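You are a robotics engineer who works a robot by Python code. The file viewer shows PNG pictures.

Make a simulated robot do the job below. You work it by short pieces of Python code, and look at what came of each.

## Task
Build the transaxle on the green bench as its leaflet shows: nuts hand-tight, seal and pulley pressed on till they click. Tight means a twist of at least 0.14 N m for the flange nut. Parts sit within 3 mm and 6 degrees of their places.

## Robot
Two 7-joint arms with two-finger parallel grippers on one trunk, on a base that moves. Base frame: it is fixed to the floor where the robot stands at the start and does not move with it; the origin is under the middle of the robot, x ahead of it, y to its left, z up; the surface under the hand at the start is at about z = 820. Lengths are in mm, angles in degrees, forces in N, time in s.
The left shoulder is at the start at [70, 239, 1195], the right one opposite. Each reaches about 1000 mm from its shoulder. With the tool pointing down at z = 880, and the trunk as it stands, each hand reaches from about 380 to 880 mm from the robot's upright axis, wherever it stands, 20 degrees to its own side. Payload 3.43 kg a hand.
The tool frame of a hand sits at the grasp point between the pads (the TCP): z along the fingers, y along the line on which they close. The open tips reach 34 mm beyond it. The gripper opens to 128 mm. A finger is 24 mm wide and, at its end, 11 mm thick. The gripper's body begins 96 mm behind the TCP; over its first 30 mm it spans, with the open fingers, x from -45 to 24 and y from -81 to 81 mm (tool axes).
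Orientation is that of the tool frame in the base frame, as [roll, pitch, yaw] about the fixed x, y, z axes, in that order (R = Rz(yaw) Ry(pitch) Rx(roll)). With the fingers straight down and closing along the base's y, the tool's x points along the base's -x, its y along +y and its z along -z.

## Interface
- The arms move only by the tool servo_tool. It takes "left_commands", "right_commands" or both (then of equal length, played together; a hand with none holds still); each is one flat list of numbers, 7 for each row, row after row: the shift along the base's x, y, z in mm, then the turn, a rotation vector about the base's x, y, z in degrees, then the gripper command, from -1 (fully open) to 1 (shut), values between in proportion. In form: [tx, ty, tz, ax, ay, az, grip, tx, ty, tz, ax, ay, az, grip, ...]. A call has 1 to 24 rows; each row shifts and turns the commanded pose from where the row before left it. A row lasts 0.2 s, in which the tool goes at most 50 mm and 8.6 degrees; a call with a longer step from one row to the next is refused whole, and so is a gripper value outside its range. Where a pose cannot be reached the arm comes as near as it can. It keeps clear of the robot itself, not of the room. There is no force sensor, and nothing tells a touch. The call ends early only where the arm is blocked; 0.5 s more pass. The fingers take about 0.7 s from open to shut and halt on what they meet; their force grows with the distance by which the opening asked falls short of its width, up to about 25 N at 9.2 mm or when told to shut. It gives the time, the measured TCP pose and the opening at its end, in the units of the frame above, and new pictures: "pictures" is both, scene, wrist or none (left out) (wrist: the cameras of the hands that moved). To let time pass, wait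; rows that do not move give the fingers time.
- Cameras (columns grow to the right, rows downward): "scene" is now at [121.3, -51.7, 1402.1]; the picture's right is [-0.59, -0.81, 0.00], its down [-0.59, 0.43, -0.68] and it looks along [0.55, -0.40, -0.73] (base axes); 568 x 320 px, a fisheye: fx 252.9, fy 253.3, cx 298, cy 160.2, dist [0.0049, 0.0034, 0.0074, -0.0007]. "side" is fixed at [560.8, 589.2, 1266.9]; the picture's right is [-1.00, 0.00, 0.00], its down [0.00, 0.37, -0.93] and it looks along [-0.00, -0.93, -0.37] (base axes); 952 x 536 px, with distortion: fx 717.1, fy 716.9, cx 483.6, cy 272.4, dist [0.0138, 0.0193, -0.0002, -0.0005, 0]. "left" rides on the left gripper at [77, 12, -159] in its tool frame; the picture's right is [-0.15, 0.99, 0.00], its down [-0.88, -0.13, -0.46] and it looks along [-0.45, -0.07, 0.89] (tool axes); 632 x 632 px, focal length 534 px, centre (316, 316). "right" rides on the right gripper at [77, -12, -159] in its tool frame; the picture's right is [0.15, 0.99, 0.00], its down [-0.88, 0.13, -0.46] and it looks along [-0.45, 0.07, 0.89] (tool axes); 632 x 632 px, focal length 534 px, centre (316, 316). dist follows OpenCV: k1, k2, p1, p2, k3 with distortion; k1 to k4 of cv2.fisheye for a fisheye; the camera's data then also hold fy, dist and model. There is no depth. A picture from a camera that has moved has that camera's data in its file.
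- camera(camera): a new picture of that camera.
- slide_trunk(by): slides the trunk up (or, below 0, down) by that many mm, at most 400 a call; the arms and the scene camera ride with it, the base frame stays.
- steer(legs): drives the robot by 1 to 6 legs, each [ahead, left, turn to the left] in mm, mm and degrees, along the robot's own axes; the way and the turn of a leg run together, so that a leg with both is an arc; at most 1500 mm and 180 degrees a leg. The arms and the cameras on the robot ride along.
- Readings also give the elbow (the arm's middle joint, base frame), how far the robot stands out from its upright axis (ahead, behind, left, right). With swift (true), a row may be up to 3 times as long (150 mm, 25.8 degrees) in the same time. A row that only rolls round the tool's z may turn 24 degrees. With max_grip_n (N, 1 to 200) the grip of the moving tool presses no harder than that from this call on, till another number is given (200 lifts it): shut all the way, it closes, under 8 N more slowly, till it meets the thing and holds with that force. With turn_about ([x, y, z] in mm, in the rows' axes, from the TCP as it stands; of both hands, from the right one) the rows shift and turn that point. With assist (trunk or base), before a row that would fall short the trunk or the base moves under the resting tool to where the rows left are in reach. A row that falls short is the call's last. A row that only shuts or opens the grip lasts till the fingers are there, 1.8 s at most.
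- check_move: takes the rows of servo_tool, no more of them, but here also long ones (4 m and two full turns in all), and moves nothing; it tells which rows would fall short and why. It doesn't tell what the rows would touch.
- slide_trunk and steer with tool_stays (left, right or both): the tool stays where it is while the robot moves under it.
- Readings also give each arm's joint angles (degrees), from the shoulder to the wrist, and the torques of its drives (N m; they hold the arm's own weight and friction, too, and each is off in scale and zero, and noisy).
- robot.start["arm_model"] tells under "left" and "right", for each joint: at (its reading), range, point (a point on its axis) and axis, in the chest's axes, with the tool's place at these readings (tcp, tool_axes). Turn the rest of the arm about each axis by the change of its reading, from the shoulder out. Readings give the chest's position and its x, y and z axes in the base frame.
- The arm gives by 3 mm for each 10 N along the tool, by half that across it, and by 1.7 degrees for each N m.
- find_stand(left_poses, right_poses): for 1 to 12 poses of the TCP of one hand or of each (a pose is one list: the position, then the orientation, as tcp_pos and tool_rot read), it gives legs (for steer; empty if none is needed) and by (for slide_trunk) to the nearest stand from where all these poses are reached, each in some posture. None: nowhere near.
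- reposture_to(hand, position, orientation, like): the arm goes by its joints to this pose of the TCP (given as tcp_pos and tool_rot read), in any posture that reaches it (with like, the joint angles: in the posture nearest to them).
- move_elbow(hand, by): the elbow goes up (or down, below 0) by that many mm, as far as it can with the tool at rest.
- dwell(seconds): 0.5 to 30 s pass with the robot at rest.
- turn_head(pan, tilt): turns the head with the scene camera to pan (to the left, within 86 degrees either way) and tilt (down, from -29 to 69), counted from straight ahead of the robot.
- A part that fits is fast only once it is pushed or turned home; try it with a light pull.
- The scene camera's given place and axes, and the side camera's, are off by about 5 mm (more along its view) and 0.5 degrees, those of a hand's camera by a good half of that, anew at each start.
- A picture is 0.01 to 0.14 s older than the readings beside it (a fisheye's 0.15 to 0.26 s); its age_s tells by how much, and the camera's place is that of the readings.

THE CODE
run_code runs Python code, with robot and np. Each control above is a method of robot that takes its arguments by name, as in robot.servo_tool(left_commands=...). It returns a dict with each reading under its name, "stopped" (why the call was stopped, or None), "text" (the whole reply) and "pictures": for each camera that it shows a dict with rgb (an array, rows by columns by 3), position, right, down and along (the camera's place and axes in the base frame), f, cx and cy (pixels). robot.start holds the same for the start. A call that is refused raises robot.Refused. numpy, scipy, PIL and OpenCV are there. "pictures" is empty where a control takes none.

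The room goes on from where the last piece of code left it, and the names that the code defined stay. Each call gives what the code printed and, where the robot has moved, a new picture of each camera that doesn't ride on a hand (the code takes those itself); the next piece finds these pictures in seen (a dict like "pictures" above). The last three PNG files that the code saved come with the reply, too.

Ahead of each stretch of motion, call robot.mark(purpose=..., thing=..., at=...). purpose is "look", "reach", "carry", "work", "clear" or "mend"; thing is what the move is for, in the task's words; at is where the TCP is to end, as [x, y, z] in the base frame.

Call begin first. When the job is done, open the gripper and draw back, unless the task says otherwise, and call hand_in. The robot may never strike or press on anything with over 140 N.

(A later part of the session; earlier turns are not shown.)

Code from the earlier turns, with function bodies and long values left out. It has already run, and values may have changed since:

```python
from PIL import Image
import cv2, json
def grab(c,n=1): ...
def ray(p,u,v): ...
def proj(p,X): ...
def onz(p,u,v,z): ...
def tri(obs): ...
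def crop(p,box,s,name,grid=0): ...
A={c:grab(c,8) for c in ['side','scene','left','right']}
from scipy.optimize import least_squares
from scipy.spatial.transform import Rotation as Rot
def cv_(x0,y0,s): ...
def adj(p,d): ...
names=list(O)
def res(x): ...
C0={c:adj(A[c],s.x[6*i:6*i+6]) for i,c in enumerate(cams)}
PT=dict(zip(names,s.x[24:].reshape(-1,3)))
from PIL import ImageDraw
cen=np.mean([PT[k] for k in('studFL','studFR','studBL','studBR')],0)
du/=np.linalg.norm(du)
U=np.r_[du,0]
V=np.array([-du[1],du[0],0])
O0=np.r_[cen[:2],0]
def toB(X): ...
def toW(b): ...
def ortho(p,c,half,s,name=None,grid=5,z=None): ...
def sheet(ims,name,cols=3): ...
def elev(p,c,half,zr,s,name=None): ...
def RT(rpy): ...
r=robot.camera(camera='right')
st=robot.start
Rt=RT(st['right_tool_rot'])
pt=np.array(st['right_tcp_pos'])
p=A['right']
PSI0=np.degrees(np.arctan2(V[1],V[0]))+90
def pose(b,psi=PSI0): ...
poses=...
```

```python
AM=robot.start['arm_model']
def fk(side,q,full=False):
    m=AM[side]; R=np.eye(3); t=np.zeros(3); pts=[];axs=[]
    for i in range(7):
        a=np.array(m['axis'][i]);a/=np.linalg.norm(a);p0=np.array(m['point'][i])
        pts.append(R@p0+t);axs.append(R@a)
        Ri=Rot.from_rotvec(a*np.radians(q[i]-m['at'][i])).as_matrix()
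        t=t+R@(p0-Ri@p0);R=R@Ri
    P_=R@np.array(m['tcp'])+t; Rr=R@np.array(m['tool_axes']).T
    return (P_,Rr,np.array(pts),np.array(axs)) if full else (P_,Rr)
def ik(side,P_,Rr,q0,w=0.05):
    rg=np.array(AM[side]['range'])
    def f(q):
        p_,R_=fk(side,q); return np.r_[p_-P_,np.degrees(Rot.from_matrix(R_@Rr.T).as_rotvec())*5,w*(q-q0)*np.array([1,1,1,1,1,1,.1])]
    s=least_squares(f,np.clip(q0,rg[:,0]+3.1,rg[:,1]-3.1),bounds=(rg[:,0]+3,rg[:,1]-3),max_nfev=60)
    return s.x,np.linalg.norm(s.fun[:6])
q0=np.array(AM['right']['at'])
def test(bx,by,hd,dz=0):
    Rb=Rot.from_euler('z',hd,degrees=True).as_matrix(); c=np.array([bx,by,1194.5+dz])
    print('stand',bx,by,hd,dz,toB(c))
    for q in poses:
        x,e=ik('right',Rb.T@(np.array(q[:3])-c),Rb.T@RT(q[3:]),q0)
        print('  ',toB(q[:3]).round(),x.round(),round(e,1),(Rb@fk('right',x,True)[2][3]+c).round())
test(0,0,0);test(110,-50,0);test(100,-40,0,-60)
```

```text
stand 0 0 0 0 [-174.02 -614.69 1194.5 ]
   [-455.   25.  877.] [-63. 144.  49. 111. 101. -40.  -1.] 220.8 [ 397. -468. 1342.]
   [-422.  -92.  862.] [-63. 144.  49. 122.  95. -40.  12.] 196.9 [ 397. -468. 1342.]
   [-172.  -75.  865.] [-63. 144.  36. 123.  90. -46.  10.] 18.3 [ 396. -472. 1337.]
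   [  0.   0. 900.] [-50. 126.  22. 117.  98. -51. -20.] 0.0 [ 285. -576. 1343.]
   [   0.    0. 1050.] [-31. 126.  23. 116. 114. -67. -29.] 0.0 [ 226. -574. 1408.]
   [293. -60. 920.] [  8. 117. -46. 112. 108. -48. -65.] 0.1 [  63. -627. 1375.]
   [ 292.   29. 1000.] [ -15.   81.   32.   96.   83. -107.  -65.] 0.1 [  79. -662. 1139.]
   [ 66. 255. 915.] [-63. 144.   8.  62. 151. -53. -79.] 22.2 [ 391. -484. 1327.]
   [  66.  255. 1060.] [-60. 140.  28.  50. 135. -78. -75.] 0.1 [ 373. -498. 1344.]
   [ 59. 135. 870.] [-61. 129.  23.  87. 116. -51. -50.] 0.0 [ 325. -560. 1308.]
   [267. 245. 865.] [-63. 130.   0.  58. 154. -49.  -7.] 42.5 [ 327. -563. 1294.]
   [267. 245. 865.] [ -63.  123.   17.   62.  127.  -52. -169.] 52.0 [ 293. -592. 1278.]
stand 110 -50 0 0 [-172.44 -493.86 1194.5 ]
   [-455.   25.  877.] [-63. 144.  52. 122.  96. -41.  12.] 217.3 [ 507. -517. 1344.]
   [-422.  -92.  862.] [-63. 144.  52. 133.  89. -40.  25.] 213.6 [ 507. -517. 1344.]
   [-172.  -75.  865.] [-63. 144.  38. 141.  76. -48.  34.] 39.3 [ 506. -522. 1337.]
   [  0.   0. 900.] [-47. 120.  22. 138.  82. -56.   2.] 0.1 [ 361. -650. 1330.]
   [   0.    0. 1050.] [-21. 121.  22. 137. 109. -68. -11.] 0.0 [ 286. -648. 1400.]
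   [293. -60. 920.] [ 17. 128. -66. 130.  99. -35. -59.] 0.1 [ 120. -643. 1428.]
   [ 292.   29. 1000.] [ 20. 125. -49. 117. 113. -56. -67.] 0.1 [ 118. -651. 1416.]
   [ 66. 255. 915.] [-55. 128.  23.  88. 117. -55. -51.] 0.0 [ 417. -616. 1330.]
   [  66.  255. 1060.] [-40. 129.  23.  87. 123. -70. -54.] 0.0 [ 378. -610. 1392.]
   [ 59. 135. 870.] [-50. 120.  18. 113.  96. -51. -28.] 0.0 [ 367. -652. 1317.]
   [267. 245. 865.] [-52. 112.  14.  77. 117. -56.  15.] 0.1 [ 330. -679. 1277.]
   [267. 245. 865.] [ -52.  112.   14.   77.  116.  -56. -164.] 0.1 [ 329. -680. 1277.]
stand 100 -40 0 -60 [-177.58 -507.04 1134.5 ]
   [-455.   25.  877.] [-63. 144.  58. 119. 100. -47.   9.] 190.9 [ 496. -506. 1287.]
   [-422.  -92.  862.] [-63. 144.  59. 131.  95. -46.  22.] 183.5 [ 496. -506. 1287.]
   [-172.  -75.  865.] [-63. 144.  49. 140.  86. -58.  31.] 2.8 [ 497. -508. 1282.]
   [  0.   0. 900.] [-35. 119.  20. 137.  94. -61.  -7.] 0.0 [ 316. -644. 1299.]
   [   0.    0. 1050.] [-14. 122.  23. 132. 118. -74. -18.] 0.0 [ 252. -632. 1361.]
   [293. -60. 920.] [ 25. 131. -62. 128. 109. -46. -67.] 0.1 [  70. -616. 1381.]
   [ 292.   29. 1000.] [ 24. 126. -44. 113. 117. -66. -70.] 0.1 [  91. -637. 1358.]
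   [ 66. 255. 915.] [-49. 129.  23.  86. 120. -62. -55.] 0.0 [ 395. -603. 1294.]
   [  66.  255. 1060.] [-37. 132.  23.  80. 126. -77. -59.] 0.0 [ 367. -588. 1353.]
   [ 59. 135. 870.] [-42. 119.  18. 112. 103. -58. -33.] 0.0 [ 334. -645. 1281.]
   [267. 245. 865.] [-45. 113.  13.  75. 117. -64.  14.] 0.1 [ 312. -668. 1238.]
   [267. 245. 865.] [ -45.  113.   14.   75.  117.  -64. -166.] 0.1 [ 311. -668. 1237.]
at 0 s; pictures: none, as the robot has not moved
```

```python
def fastfk(side):
    m=AM[side]; ax=np.array(m['axis']);ax/=np.linalg.norm(ax,axis=1)[:,None];p0=np.array(m['point']);at=np.array(m['at'])
    Ks=[np.array([[0,-a[2],a[1]],[a[2],0,-a[0]],[-a[1],a[0],0]]) for a in ax];K2=[k@k for k in Ks]
    tcp=np.array(m['tcp']);TA=np.array(m['tool_axes']).T;I=np.eye(3)
    def f(q):
        R=I;t=np.zeros(3);pts=np.zeros((7,3));axs=np.zeros((7,3));th=np.radians(q-at)
        for i in range(7):
            pts[i]=R@p0[i]+t;axs[i]=R@ax[i]
            Ri=I+np.sin(th[i])*Ks[i]+(1-np.cos(th[i]))*K2[i]
            t=t+R@(p0[i]-Ri@p0[i]);R=R@Ri
        return R@tcp+t,R@TA,pts,axs
    return f
FK={s:fastfk(s) for s in AM}
def ik2(side,P_,Rr,q,n=80):
    rg=np.array(AM[side]['range']);mid=rg.mean(1);hw=(rg[:,1]-rg[:,0])/2;q=np.array(q,float)
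    for it in range(n):
        p_,R_,pts,axs=FK[side](q)
        e=np.r_[(P_-p_)/300,Rot.from_matrix(Rr@R_.T).as_rotvec()]
        J=np.vstack([np.cross(axs,p_-pts).T/300,axs.T])
        Jp=J.T@np.linalg.inv(J@J.T+1e-4*np.eye(6))
        g=-((q-mid)/hw)**5*(0.3 if it<n-8 else 0)
        dq=Jp@e+(np.eye(7)-Jp@J)@g
        dq*=min(1,.3/np.abs(dq).max()) if np.abs(dq).max()>0 else 1
        q=np.clip(q+np.degrees(dq),rg[:,0],rg[:,1])
    return q,np.linalg.norm(e)*300,np.min(hw-np.abs(q-mid))
def test(bx,by,hd,dz=0,seed=(60,45,-60,90,80,-90,0),side='right',ps=None):
    Rb=Rot.from_euler('z',hd,degrees=True).as_matrix(); c=np.array([bx,by,1194.5+dz])
    print('stand',bx,by,hd,dz,toB(c))
    for q in (ps or poses):
        x,e,mg=ik2(side,Rb.T@(np.array(q[:3])-c),Rb.T@RT(q[3:]),seed)
        print('  ',toB(q[:3]).round(),x.round(),round(e,1),round(mg),(Rb@FK[side](x)[2][3]+c).round())
test(110,-50,0,100);test(110,-50,0,180);test(130,-40,0,50)
```

```text
stand 110 -50 0 100 [-172.44 -493.86 1294.5 ]
   [-455.   25.  877.] [ 74.   8. -95.  82.  75. -81.  10.] 0.0 31 [ 587. -313. 1175.]
   [-422.  -92.  862.] [  72.    8. -100.  101.   70.  -81.   30.] 0.0 31 [ 582. -315. 1160.]
   [-172.  -75.  865.] [ 65.  43. -98. 132.  60. -84.  26.] 0.0 12 [ 480. -553. 1151.]
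   [  0.   0. 900.] [ 54.  72. -79. 133.  66. -80.  -4.] 0.0 11 [ 313. -684. 1206.]
   [   0.    0. 1050.] [ 85.  76. -87. 139.  88. -90.  -3.] 0.0 5 [ 314. -693. 1287.]
   [293. -60. 920.] [ 19. 114. -74. 126.  78. -34. -44.] 0.0 18 [ 137. -690. 1437.]
   [ 292.   29. 1000.] [ 37. 111. -65. 117.  94. -59. -58.] 0.0 27 [ 110. -697. 1406.]
   [ 66. 255. 915.] [ 67.  64. -79.  85.  81. -79. -45.] 0.0 36 [ 380. -657. 1218.]
   [  66.  255. 1060.] [ 90.  67. -90.  89.  90. -90. -44.] 0.0 25 [ 376. -667. 1296.]
   [ 59. 135. 870.] [ 52.  71. -74. 107.  73. -75. -30.] 0.0 37 [ 315. -682. 1202.]
   [267. 245. 865.] [ 46.  74. -62.  71.  84. -73.  19.] 0.0 42 [ 294. -690. 1204.]
   [267. 245. 865.] [  51.   74.  -69.   71.   86.  -71. -161.] 0.0 11 [ 297. -691. 1214.]
stand 110 -50 0 180 [-172.44 -493.86 1374.5 ]
   [-455.   25.  877.] [ 64.   6. -92.  74.  66. -79.   5.] 0.0 29 [ 563. -300. 1189.]
   [-422.  -92.  862.] [ 61.   8. -98.  94.  60. -81.  24.] 0.0 31 [ 550. -313. 1165.]
   [-172.  -75.  865.] [ 52.  42. -94. 124.  50. -83.  20.] 0.0 20 [ 445. -547. 1165.]
   [  0.   0. 900.] [ 41.  68. -76. 126.  57. -75.  -6.] 0.0 18 [ 309. -671. 1238.]
   [   0.    0. 1050.] [ 67.  74. -82. 137.  76. -85.  -3.] 0.0 7 [ 314. -690. 1325.]
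   [293. -60. 920.] [  7. 105. -71. 119.  66. -29. -33.] 0.0 25 [ 176. -709. 1456.]
   [ 292.   29. 1000.] [ 26. 106. -66. 114.  88. -48. -54.] 0.0 30 [ 150. -707. 1460.]
   [ 66. 255. 915.] [ 57.  60. -74.  78.  77. -74. -48.] 0.0 41 [ 385. -641. 1251.]
   [  66.  255. 1060.] [ 77.  66. -84.  88.  85. -84. -44.] 0.0 31 [ 377. -664. 1334.]
   [ 59. 135. 870.] [ 42.  66. -71. 100.  67. -69. -32.] 0.0 44 [ 320. -667. 1236.]
   [267. 245. 865.] [ 38.  67. -57.  62.  81. -67.  15.] 0.0 48 [ 310. -670. 1235.]
   [267. 245. 865.] [  44.   68.  -68.   62.   86.  -64. -165.] 0.0 7 [ 316. -673. 1250.]
stand 130 -40 0 50 [-189.64 -479.57 1244.5 ]
   [-455.   25.  877.] [ 80.  10. -97.  90.  80. -81.  15.] 0.0 33 [ 616. -323. 1170.]
   [-422.  -92.  862.] [  79.    9. -102.  109.   75.  -81.   35.] 0.0 32 [ 615. -314. 1159.]
   [-172.  -75.  865.] [  72.   44. -100.  140.   65.  -85.   31.] 0.0 4 [ 507. -554. 1143.]
   [  0.   0. 900.] [ 59.  77. -78. 139.  72. -83.  -4.] 0.0 5 [ 310. -687. 1186.]
   [   0.    0. 1050.] [ 94.  79. -86. 141.  97. -94.  -3.] 0.0 3 [ 312. -690. 1257.]
   [293. -60. 920.] [ 31. 121. -79. 128.  87. -40. -55.] 0.0 16 [ 102. -661. 1414.]
   [ 292.   29. 1000.] [ 44. 116. -66. 118.  99. -65. -62.] 0.0 26 [  93. -674. 1372.]
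   [ 66. 255. 915.] [ 73.  68. -81.  90.  84. -83. -45.] 0.0 32 [ 378. -663. 1196.]
   [  66.  255. 1060.] [ 97.  69. -92.  91.  93. -94. -44.] 0.0 21 [ 377. -666. 1269.]
   [ 59. 135. 870.] [ 56.  76. -73. 113.  77. -78. -30.] 0.0 31 [ 311. -686. 1181.]
   [267. 245. 865.] [ 48.  79. -62.  76.  86. -76.  19.] 0.0 39 [ 288. -692. 1186.]
   [267. 245. 865.] [  52.   79.  -67.   76.   87.  -75. -161.] 0.0 11 [ 289. -693. 1191.]
at 0 s; pictures: none, as the robot has not moved
```

```python
robot.mark(purpose='look',thing='floor in front of the green bench',at=[453.6,-575.1,1157.9])
r=robot.turn_head(pan=-10,tilt=69); print(r['text'])
p=r['pictures']['scene']; crop(p,(0,0,568,320),3,'a.png',20)
```

```text
clock: 1.3
left_tcp_pos: [578.1, -82.5, 1143.0]
left_tool_rot: [179.9, -0.1, 179.9]
left_gripper_width: 127.9
left_joint angles: [103.5, 3.8, -79.8, 81.5, -78.1, 102.7, -99.8]
left_joint torques: [27.93, 0.21, 7.48, -1.65, 0.04, 0.34, 0.29]
left_elbow: [486.5, 232.7, 1301.5]
right_tcp_pos: [453.4, -575.1, 1157.5]
right_tool_rot: [179.9, 0.0, -179.9]
right_gripper_width: 127.9
right_joint angles: [-4.2, 115.1, 10.3, 100.6, 115.6, -90.5, 14.0]
right_joint torques: [12.17, 19.53, 7.99, -4.03, 0.0, 0.17, -0.24]
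right_elbow: [114.1, -625.1, 1377.7]
trunk travel left (down, up): [-675.0, 265.0]
robot x, y, heading: [-0.7, 3.7, -0.1]
stands out: [623.0, 299.0, 308.0, 707.0]
chest position: [2.4, -2.2, 1194.5]
chest axes: [[1.0, 0.0, -0.0035], [0.0, 1.0, 0.0023], [0.0035, -0.0023, 1.0]]
head pan, tilt: [-10.1, 68.8]
at 1 s; pictures: scene, side, a.png
```

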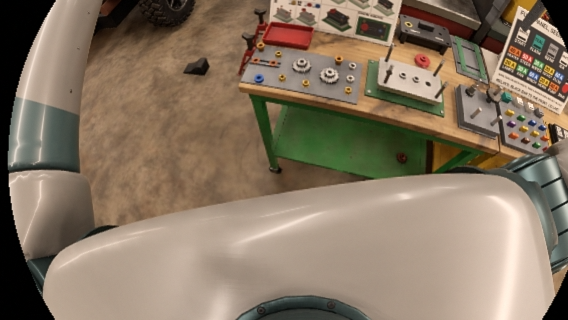

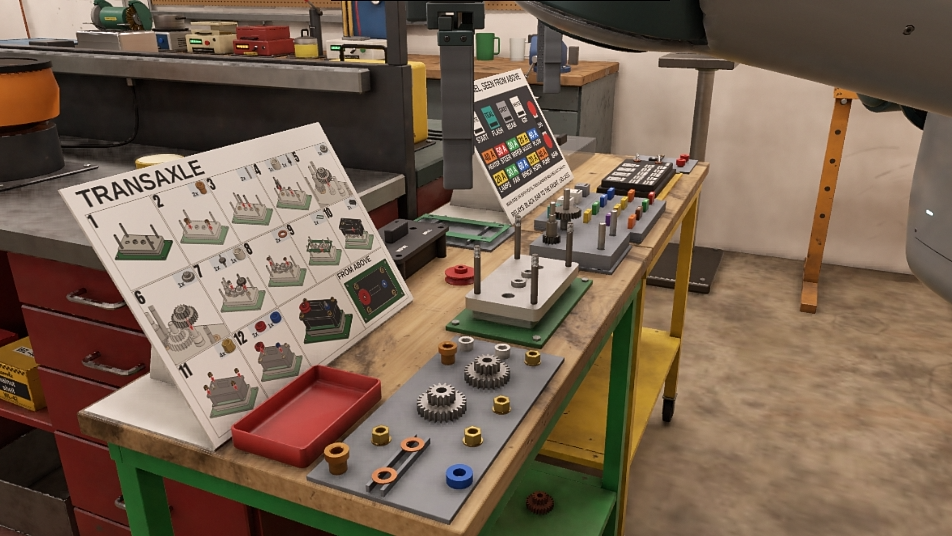

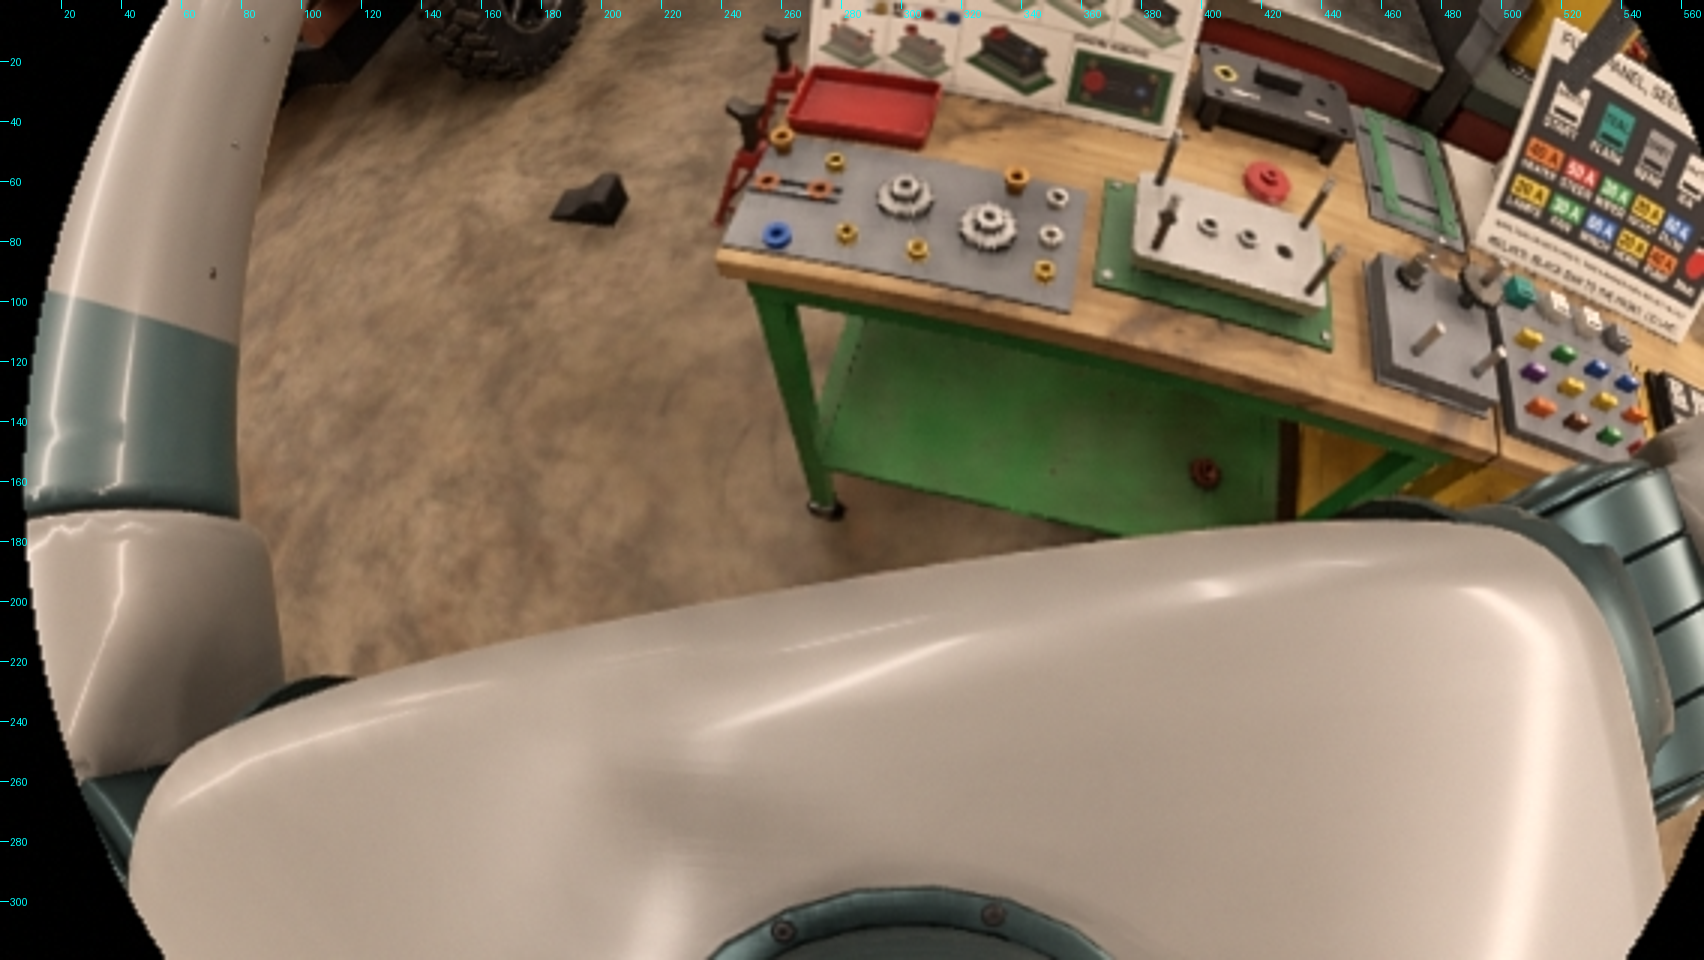

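```python
test(0,0,0,0);test(0,0,0,80);test(60,-40,0,80)
cur=np.array(r['right_tcp_pos'])
def chk(seq):
    rows=[];p0=cur.copy();y0=0
    for b,psi in seq:
        w=toW(b);rows+=list(w-p0)+[0,0,psi-y0,0];p0=w;y0=psi
    print(robot.check_move(right_commands=[float(x) for x in rows])['text'])
chk([([267,245,1000],PSI0-90),([267,245,865],PSI0-90)])
chk([([66,255,1050],PSI0),([66,255,915],PSI0)])
chk([([0,0,1030],PSI0),([-215,23,950],PSI0),([-215,23,877],PSI0),([-455,25,900],PSI0)])
```

```text
stand 0 0 0 0 [-174.02 -614.69 1194.5 ]
   [-455.   25.  877.] [ 84.   8. -92.  65.  86. -84.  -9.] 0.0 31 [ 492. -265. 1148.]
   [-422.  -92.  862.] [ 84.  13. -97.  92.  84. -82.  14.] 0.0 33 [ 488. -305. 1150.]
   [-172.  -75.  865.] [ 82.  48. -96. 121.  79. -83.   8.] 0.0 23 [ 375. -532. 1149.]
   [  0.   0. 900.] [ 79.  70. -86. 117.  84. -86. -20.] 0.0 27 [ 240. -628. 1165.]
   [   0.    0. 1050.] [106.  70. -95. 116.  99. -96. -20.] 0.0 19 [ 240. -627. 1244.]
   [293. -60. 920.] [ 37. 109. -60. 112.  97. -65. -60.] 0.0 32 [  12. -651. 1296.]
   [ 292.   29. 1000.] [ 21. 101. -28.  97. 100. -83. -65.] 0.0 32 [  67. -659. 1273.]
   [ 66. 255. 915.] [ 83.  50. -85.  52.  87. -88. -65.] 0.0 27 [ 363. -546. 1166.]
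   [  66.  255. 1060.] [100.  49. -94.  50.  93. -98. -66.] 0.0 17 [ 366. -539. 1250.]
   [ 59. 135. 870.] [ 76.  65. -83.  87.  84. -83. -44.] 0.0 32 [ 271. -611. 1148.]
   [267. 245. 865.] [ 74.  56. -71.  32.  81. -85.  -2.] 0.0 30 [ 321. -577. 1133.]
   [267. 245. 865.] [  76.   57.  -79.   32.   87.  -84. -172.] 49.5 0 [ 321. -578. 1141.]
stand 0 0 0 80 [-174.02 -614.69 1274.5 ]
   [-455.   25.  877.] [ 75.   7. -90.  61.  78. -82. -11.] 0.0 30 [ 481. -253. 1168.]
   [-422.  -92.  862.] [ 75.  13. -96.  88.  75. -81.  11.] 0.0 34 [ 475. -299. 1161.]
   [-172.  -75.  865.] [ 70.  46. -93. 117.  70. -81.   6.] 0.0 27 [ 365. -525. 1165.]
   [  0.   0. 900.] [ 65.  68. -82. 113.  76. -80. -20.] 0.0 31 [ 241. -622. 1201.]
   [   0.    0. 1050.] [ 92.  71. -91. 117.  91. -91. -19.] 0.0 24 [ 239. -630. 1282.]
   [293. -60. 920.] [ 29. 104. -63. 110.  91. -55. -58.] 0.0 34 [  42. -659. 1348.]
   [ 292.   29. 1000.] [ 36.  96. -48.  97.  94. -78. -64.] 0.0 37 [  72. -665. 1306.]
   [ 66. 255. 915.] [ 74.  48. -78.  48.  82. -83. -67.] 0.0 32 [ 367. -533. 1197.]
   [  66.  255. 1060.] [ 91.  51. -89.  52.  90. -92. -65.] 0.0 23 [ 363. -547. 1284.]
   [ 59. 135. 870.] [ 64.  62. -78.  83.  80. -78. -46.] 0.0 37 [ 275. -600. 1183.]
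   [267. 245. 865.] [ 68.  46. -56.  12.  69. -79. -13.] 0.0 10 [ 366. -528. 1176.]
   [267. 245. 865.] [  69.   47.  -71.   13.   83.  -78. -172.] 104.5 0 [ 362. -532. 1177.]
stand 60 -40 0 80 [-161.51 -543.67 1274.5 ]
   [-455.   25.  877.] [ 76.   7. -93.  73.  78. -81.   1.] 0.0 30 [ 542. -294. 1170.]
   [-422.  -92.  862.] [ 75.   9. -98.  95.  74. -81.  22.] 0.0 32 [ 538. -313. 1160.]
   [-172.  -75.  865.] [ 70.  43. -97. 126.  66. -83.  19.] 0.0 18 [ 438. -547. 1158.]
   [  0.   0. 900.] [ 62.  70. -82. 126.  72. -81.  -9.] 0.0 18 [ 287. -667. 1198.]
   [   0.    0. 1050.] [ 91.  72. -90. 130.  91. -91.  -8.] 0.0 14 [ 287. -675. 1281.]
   [293. -60. 920.] [ 27. 111. -69. 122.  86. -46. -50.] 0.0 22 [  81. -688. 1392.]
   [ 292.   29. 1000.] [ 34. 106. -55. 111.  96. -67. -59.] 0.0 33 [  89. -695. 1364.]
   [ 66. 255. 915.] [ 72.  58. -81.  73.  83. -81. -52.] 0.0 34 [ 370. -623. 1205.]
   [  66.  255. 1060.] [ 93.  60. -92.  76.  91. -91. -50.] 0.0 24 [ 368. -632. 1288.]
   [ 59. 135. 870.] [ 60.  67. -77.  99.  77. -77. -34.] 0.0 38 [ 299. -660. 1187.]
   [267. 245. 865.] [ 56.  67. -67.  59.  84. -77.  14.] 0.0 38 [ 294. -661. 1181.]
   [267. 245. 865.] [  60.   68.  -73.   59.   86.  -75. -166.] 0.0 6 [ 296. -662. 1190.]
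right hand would fall short: row 2 (row 2: joint 1, 5 at its end (1 is at the shoulder); short by 75.0 mm and 0.0 degrees; another posture of the arm reaches the last pose; with assist the robot looks for a place from which the rows are in reach)
every row is in reach
right hand would fall short: row 3, 4 (row 3: joint 1, 2 at its end (1 is at the shoulder); short by 43.0 mm and 0.0 degrees; another posture of the arm reaches the last pose; with assist the robot looks for a place from which the rows are in reach)
at 1 s; pictures: scene, side
```

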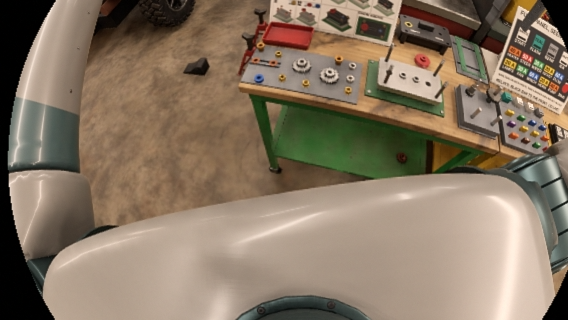

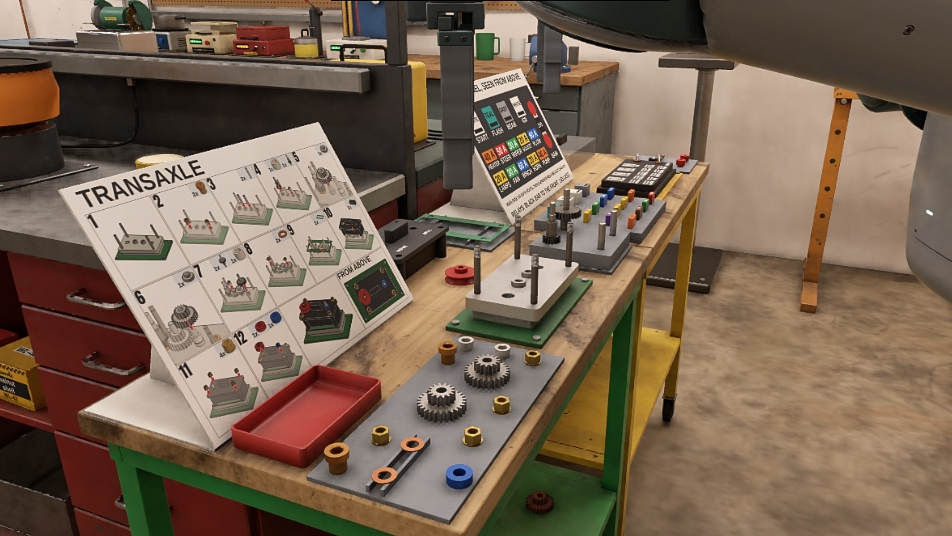

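```python
robot.mark(purpose='clear',thing='left hand out of the way of the parts tray',at=[658,268,1143])
r=robot.servo_tool(left_commands=[10,43.75,0,0,0,0,-1]*8); print(r['text'])
tg=pose([25,0,1040]); c=np.array(r['chest position'])
qg,e,mg=ik2('right',np.array(tg[:3])-c,RT(tg[3:]),[100,70,-93,116,95,-95,-20]); print(qg,e,mg)
qs=np.array(r['right_joint angles'])
for t in np.linspace(0,1,9):
    p_,R_,pts,_=FK['right'](qs+(qg-qs)*t); print(toB(p_+c),R_[:,2],pts[3]+c)
```

```text
clock: 4.3
left_tcp_pos: [657.8, 267.0, 1143.3]
left_tool_rot: [179.9, -0.1, 179.9]
left_gripper_width: 127.9
left_joint angles: [106.3, 39.1, -87.6, 84.7, -78.4, 103.6, -132.8]
left_joint torques: [26.94, -3.2, 7.94, -1.19, 0.11, 0.34, 0.34]
left_elbow: [405.2, 484.1, 1295.0]
right_tcp_pos: [453.6, -575.0, 1157.7]
right_tool_rot: [179.9, 0.0, -179.9]
right_gripper_width: 127.9
right_joint angles: [-4.3, 115.0, 10.2, 100.4, 115.5, -90.5, 13.8]
right_joint torques: [12.51, 20.11, 8.15, -3.1, -0.03, 0.2, -0.12]
right_elbow: [114.1, -625.1, 1377.7]
left joints allow a turn about the tool's z of: [40.0, -310.0]
trunk travel left (down, up): [-675.0, 265.0]
robot x, y, heading: [-0.7, 3.7, -0.1]
stands out: [713.0, 299.0, 558.0, 705.0]
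chest position: [4.0, -2.0, 1195.2]
chest axes: [[1.0, 0.0, -0.0034], [0.0, 1.0, 0.001], [0.0034, -0.001, 1.0]]
head pan, tilt: [-10.1, 68.8]
[103.28  73.14 -93.19 117.04  98.02 -96.77 -22.02] 2.2795184998023946e-13 18.22817848409305
[ 170.19   27.48 1162.74] [ 0. -0. -1.] [ 115.12 -624.05 1380.77]
[ 205.55    7.18 1134.28] [ 0.01  0.05 -1.  ] [  78.65 -642.   1344.12]
[ 215.59   -7.86 1098.04] [ 0.01  0.11 -0.99] [  60.41 -655.33 1300.77]
[ 202.69  -15.66 1062.41] [ 0.01  0.17 -0.99] [  61.09 -663.82 1257.74]
[ 172.37  -17.06 1034.34] [-0.    0.21 -0.98] [  78.9  -667.48 1221.74]
[ 132.04  -14.4  1017.93] [-0.02  0.21 -0.98] [ 109.84 -666.46 1198.42]
[  89.58  -10.01 1014.21] [-0.03  0.18 -0.98] [ 148.28 -661.08 1191.62]
[  52.06   -5.18 1022.14] [-0.02  0.11 -0.99] [ 187.69 -651.8  1202.99]
[  25.   -0. 1040.] [ 0. -0. -1.] [ 221.42 -639.14 1231.86]
at 4 s; pictures: scene, side
```

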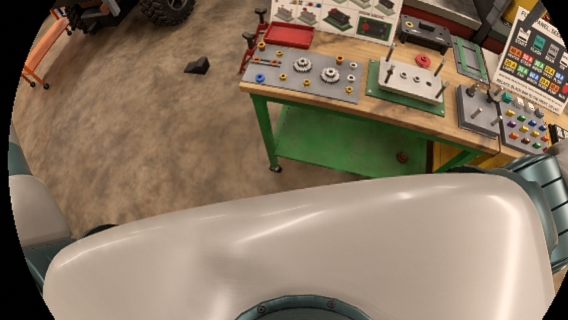

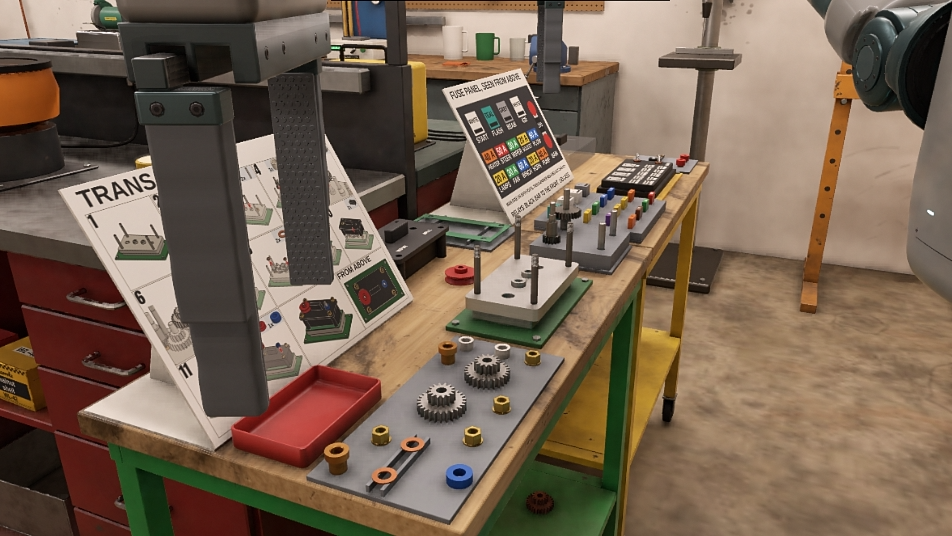

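```python
crop(grab('side',4),(110,0,360,430),3,'fing.png',20)
LOG=[]
def shot(tag,n=4,r=None):
    p=grab('right',n); p['tag']=tag; p['rd']={k:v for k,v in (r or R).items() if k not in('pictures','text')}; LOG.append(p); return p
R=r; p=shot('start',6)
robot.mark(purpose='reach',thing='first bronze bush',at=[float(x) for x in tg[:3]])
R=robot.reposture_to(hand='right',position=[float(x) for x in tg[:3]],orientation=[float(x) for x in tg[3:]],like=[float(x) for x in qg]); print(R['text'],tg)
p=shot('overH',6); crop(p,(0,0,632,632),2,'a.png',20)
Rt=RT(R['right_tool_rot']); print(Rt.T@(p['position']-R['right_tcp_pos']),[Rt.T@p[k]*100 for k in('right','down','along')])
```

```text
clock: 10.7
left_tcp_pos: [657.7, 267.5, 1143.1]
left_tool_rot: [179.9, -0.1, 179.9]
left_gripper_width: 127.9
left_joint angles: [106.6, 39.3, -88.4, 85.0, -78.2, 103.0, -132.7]
left_joint torques: [27.0, -4.17, 7.53, -1.64, 0.03, 0.36, 0.33]
left_elbow: [408.1, 486.2, 1299.5]
right_tcp_pos: [483.6, -428.6, 1039.5]
right_tool_rot: [-179.8, -0.1, -114.0]
right_gripper_width: 127.9
right_joint angles: [99.1, 73.5, -87.3, 118.1, 97.3, -98.7, -20.9]
right_joint torques: [15.53, -2.64, 8.68, 0.1, -0.05, 0.41, -0.15]
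right_elbow: [221.1, -639.8, 1221.8]
trunk travel left (down, up): [-675.0, 265.0]
robot x, y, heading: [-0.7, 3.7, -0.1]
stands out: [713.0, 299.0, 559.0, 716.0]
chest position: [4.2, -1.3, 1198.0]
chest axes: [[1.0, 0.0, -0.0038], [0.0, 1.0, 0.0007], [0.0038, -0.0007, 1.0]]
head pan, tilt: [-10.1, 68.8] [np.float64(482.8743902886714), np.float64(-429.2768811713563), np.float64(1040.0), 180, 0, np.float64(-113.69660405966988)]
[  78.29  -13.18 -160.92] [array([14.92, 98.88, -0.04]), array([-87.92,  13.25, -45.77]), array([-45.24,   6.86,  88.92])]
at 11 s; pictures: scene, side, fing.png, a.png
```

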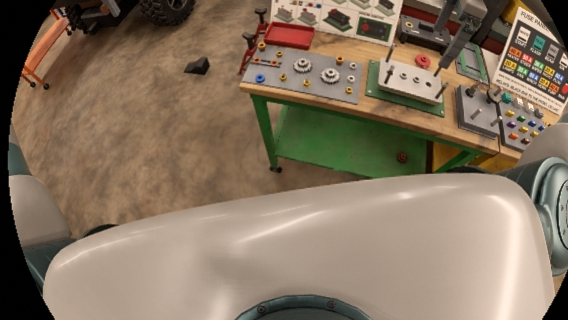

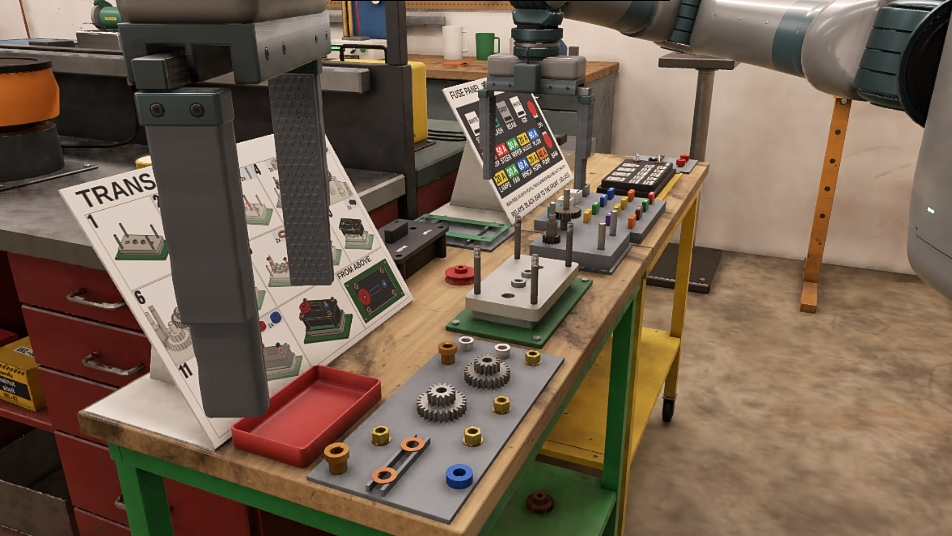

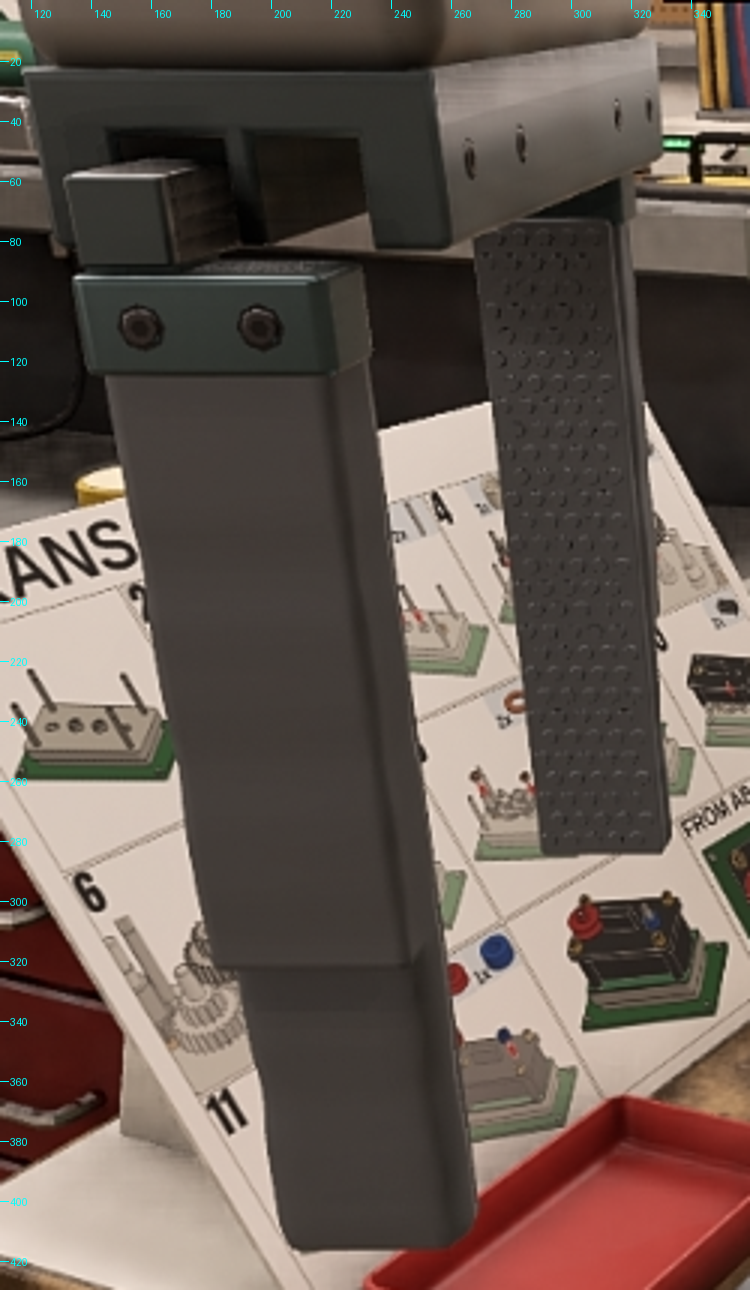

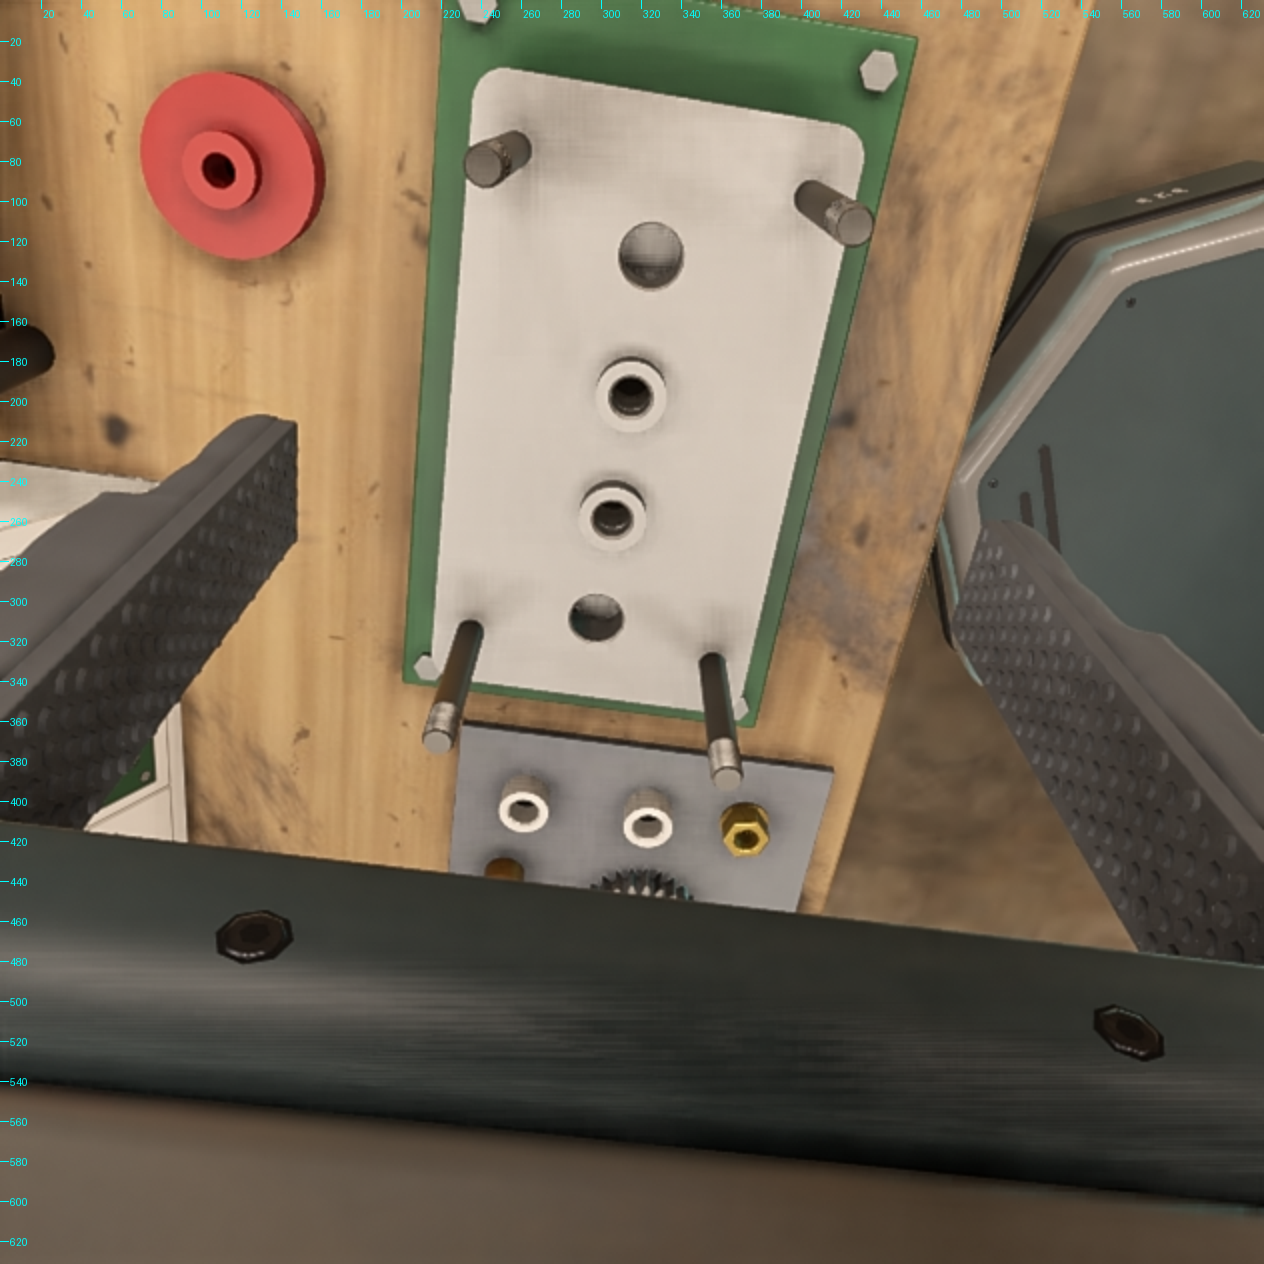

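```python
r=robot.camera(camera='right'); print(r.keys()); print({k:v for k,v in r['pictures']['right'].items() if k!='rgb'})
def camtool(p,rd):
    Rt=RT(rd['right_tool_rot']); M=np.array([Rt.T@p[k] for k in('right','down','along')]).T
    return Rt.T@(p['position']-rd['right_tcp_pos']),M
for p,rd in[(A['right'],robot.start),(LOG[0],LOG[0]['rd']),(LOG[1],LOG[1]['rd'])]:
    t,M=camtool(p,rd); print(p['position'],rd['right_tcp_pos'],t,Rot.from_matrix(M).as_euler('xyz',degrees=True))
print({k:v for k,v in seen['scene'].items() if k!='rgb'})
def chk(seq):
    rows=[];p0=np.array(R['right_tcp_pos']);y0=(R['right_tool_rot'][2]-180-PSI0+180)%360-180+PSI0
    for b,psi in seq:
        w=toW(b);rows+=list(w-p0)+[0,0,psi-y0,0];p0=w;y0=psi
    print(robot.check_move(right_commands=[float(x) for x in rows])['text'])
chk([([267,245,1000],PSI0-90),([267,245,865],PSI0-90)])
chk([([66,255,1050],PSI0),([66,255,915],PSI0)])
chk([([-215,23,950],PSI0),([-215,23,877],PSI0),([-455,25,877],PSI0),([-422,-92,860],PSI0),([-172,-75,860],PSI0),([0,0,900],PSI0),([293,-60,920],PSI0),([292,29,1000],PSI0)])
```

```text
dict_keys(['stopped', 'text', 'taken', 'pictures'])
{'position': array([ 463.4, -505. , 1200.6]), 'right': array([-0.96,  0.27, -0.  ]), 'down': array([0.24, 0.86, 0.46]), 'along': array([ 0.12,  0.44, -0.89]), 'f': 534.4, 'cx': 316.0, 'cy': 316.0, 'age_s': 0.038}
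[ 377.6 -587.7 1317.8] [453.6, -575.1, 1157.9] [  76.02  -12.47 -159.9 ] [-27.02   0.02  81.58]
[ 377.8 -587.8 1317.7] [453.6, -575.0, 1157.7] [  75.82  -12.39 -160.02] [-26.95  -0.02  81.58]
[ 463.4 -505.  1200.6] [483.6, -428.6, 1039.5] [  78.29  -13.18 -160.92] [-27.23   0.02  81.42]
{'position': array([ 111.5,  -10.9, 1377.8]), 'right': array([-0.17, -0.98,  0.  ]), 'down': array([-0.92,  0.16, -0.36]), 'along': array([ 0.35, -0.06, -0.93]), 'f': 252.9, 'cx': 298.0, 'cy': 160.2, 'fy': 253.3, 'dist': array([ 0.  ,  0.  ,  0.01, -0.  ]), 'model': 'fisheye', 'age_s': 0.247}
every row is in reach
every row is in reach
every row is in reach
at 11 s; pictures: scene, side
```

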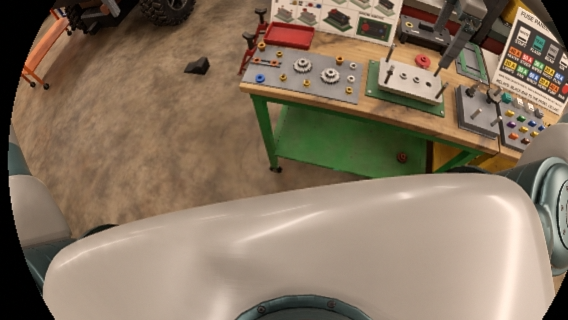

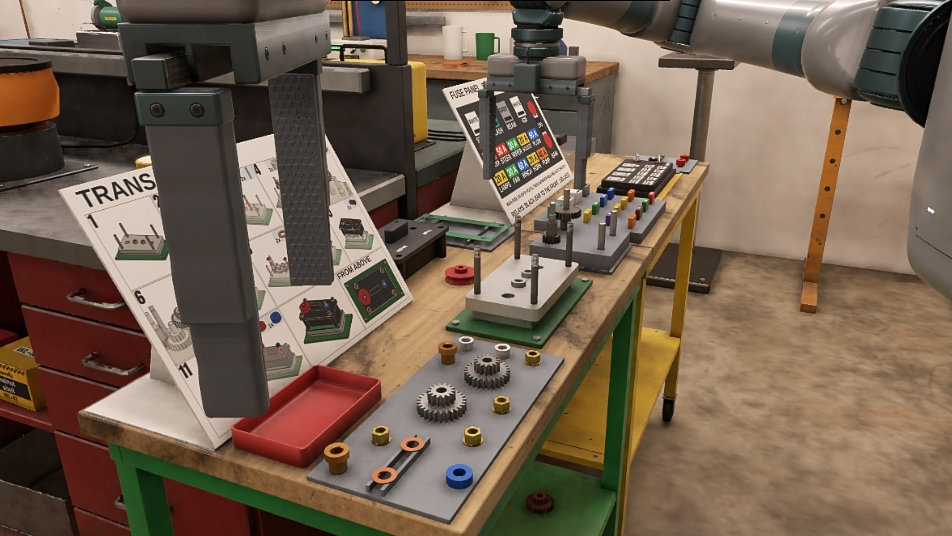

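```python
def Rpsi(psi): return RT([180,0,180+psi])
def gw(w): return float(np.clip(1-2*w/128,-1,1))
CMD={'p':np.array(tg[:3]),'R':RT(tg[3:]),'g':-1.0}
def brief():
    Rt=RT(R['right_tool_rot']); e=np.degrees(Rot.from_matrix(Rt@CMD['R'].T).as_rotvec())
    print('t',R['clock'],'tcpB',toB(R['right_tcp_pos']),'cmdB',toB(CMD['p']),'rotErr(uvz)',np.array([e@U,e@V,e[2]]),'w',R['right_gripper_width'],'q',R['right_joint angles'],'tq',R['right_joint torques'],'stop',R['stopped'])
def rows_for(wps):
    # each waypoint: dict(p=world, R=matrix, g=grip, step=mm per row, n=rows, gs=spread grip)
    rows=[];p0=CMD['p'].copy();R0=CMD['R'].copy();g0=CMD['g']
    for w in wps:
        p1=np.array(w.get('p',p0),float);R1=w.get('R',R0);g1=w.get('g',g0)
        rv=np.degrees(Rot.from_matrix(R1@R0.T).as_rotvec()) if 'turn' not in w else np.array([0,0,w['turn']],float)
        R1=Rot.from_rotvec(np.radians(rv)).as_matrix()@R0
        n=max(w.get('n',1),int(np.ceil(np.linalg.norm(p1-p0)/w.get('step',48))),int(np.ceil(np.linalg.norm(rv)/w.get('astep',8.4))))
        for i in range(n): rows.append([*((p1-p0)/n),*(rv/n),g1])
        p0,R0,g0=p1,R1,g1
    return rows,p0,R0,g0
def go(*wps,quiet=False,**kw):
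    global R
    rows,p1,R1,g1=rows_for(wps)
    for i in range(0,len(rows),24):
        R=robot.servo_tool(right_commands=[float(x) for row in rows[i:i+24] for x in row],**kw)
        if R['stopped']: print('STOPPED',R['text']); break
    CMD.update(p=p1,R=R1,g=g1)
    if not quiet: brief()
    return R
def mark(purpose,thing,w): robot.mark(purpose=purpose,thing=thing,at=[float(x) for x in w])
RP=Rpsi(PSI0)
mark('reach','first bronze bush',toW([-214.75,23.5,877]))
go(dict(p=toW([-140,18,1000]),g=gw(40)),dict(p=toW([-195,23,970])),dict(p=toW([-214.75,23.5,925])))
print(R['text'])
p=shot('preBushR',6); crop(p,(0,0,632,480),2.4,'a.png',20); t,M=camtool(p,R); print(t,Rot.from_matrix(M).as_euler('xyz',degrees=True))
```

```text
t 13.6 tcpB [-213.97   21.5   922.9 ] cmdB [-214.75   23.5   925.  ] rotErr(uvz) [-0.1 -0.1 -0.2] w 39.9 q [88.6, 41.8, -93.2, 104.1, 87.9, -86.3, -3.7] tq [25.99, 0.08, 9.51, 0.26, 0.19, 0.16, -0.23] stop None
clock: 13.6
left_tcp_pos: [655.6, 267.1, 1142.7]
left_tool_rot: [179.9, -0.1, 179.9]
left_gripper_width: 127.9
left_joint angles: [106.8, 39.3, -88.3, 85.0, -78.0, 103.2, -132.6]
left_joint torques: [26.81, -4.45, 7.63, -1.48, -0.03, 0.35, 0.3]
left_elbow: [405.0, 484.6, 1298.0]
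right_tcp_pos: [598.6, -219.1, 922.9]
right_tool_rot: [179.9, -0.1, -113.9]
right_gripper_width: 39.9
right_joint angles: [88.6, 41.8, -93.2, 104.1, 87.9, -86.3, -3.7]
right_joint torques: [25.99, 0.08, 9.51, 0.26, 0.19, 0.16, -0.23]
right_elbow: [406.2, -500.5, 1183.9]
right joints allow a turn about the tool's z of: [170.0, -160.0]
trunk travel left (down, up): [-675.0, 265.0]
robot x, y, heading: [-0.7, 3.7, -0.1]
stands out: [713.0, 299.0, 560.0, 573.0]
chest position: [5.9, 0.7, 1195.6]
chest axes: [[1.0, 0.0, -0.0045], [0.0, 1.0, -0.0001], [0.0045, 0.0001, 1.0]]
head pan, tilt: [-10.1, 68.8]
[  76.57  -13.18 -160.19] [-27.15  -0.05  81.55]
at 14 s; pictures: scene, side, a.png
```

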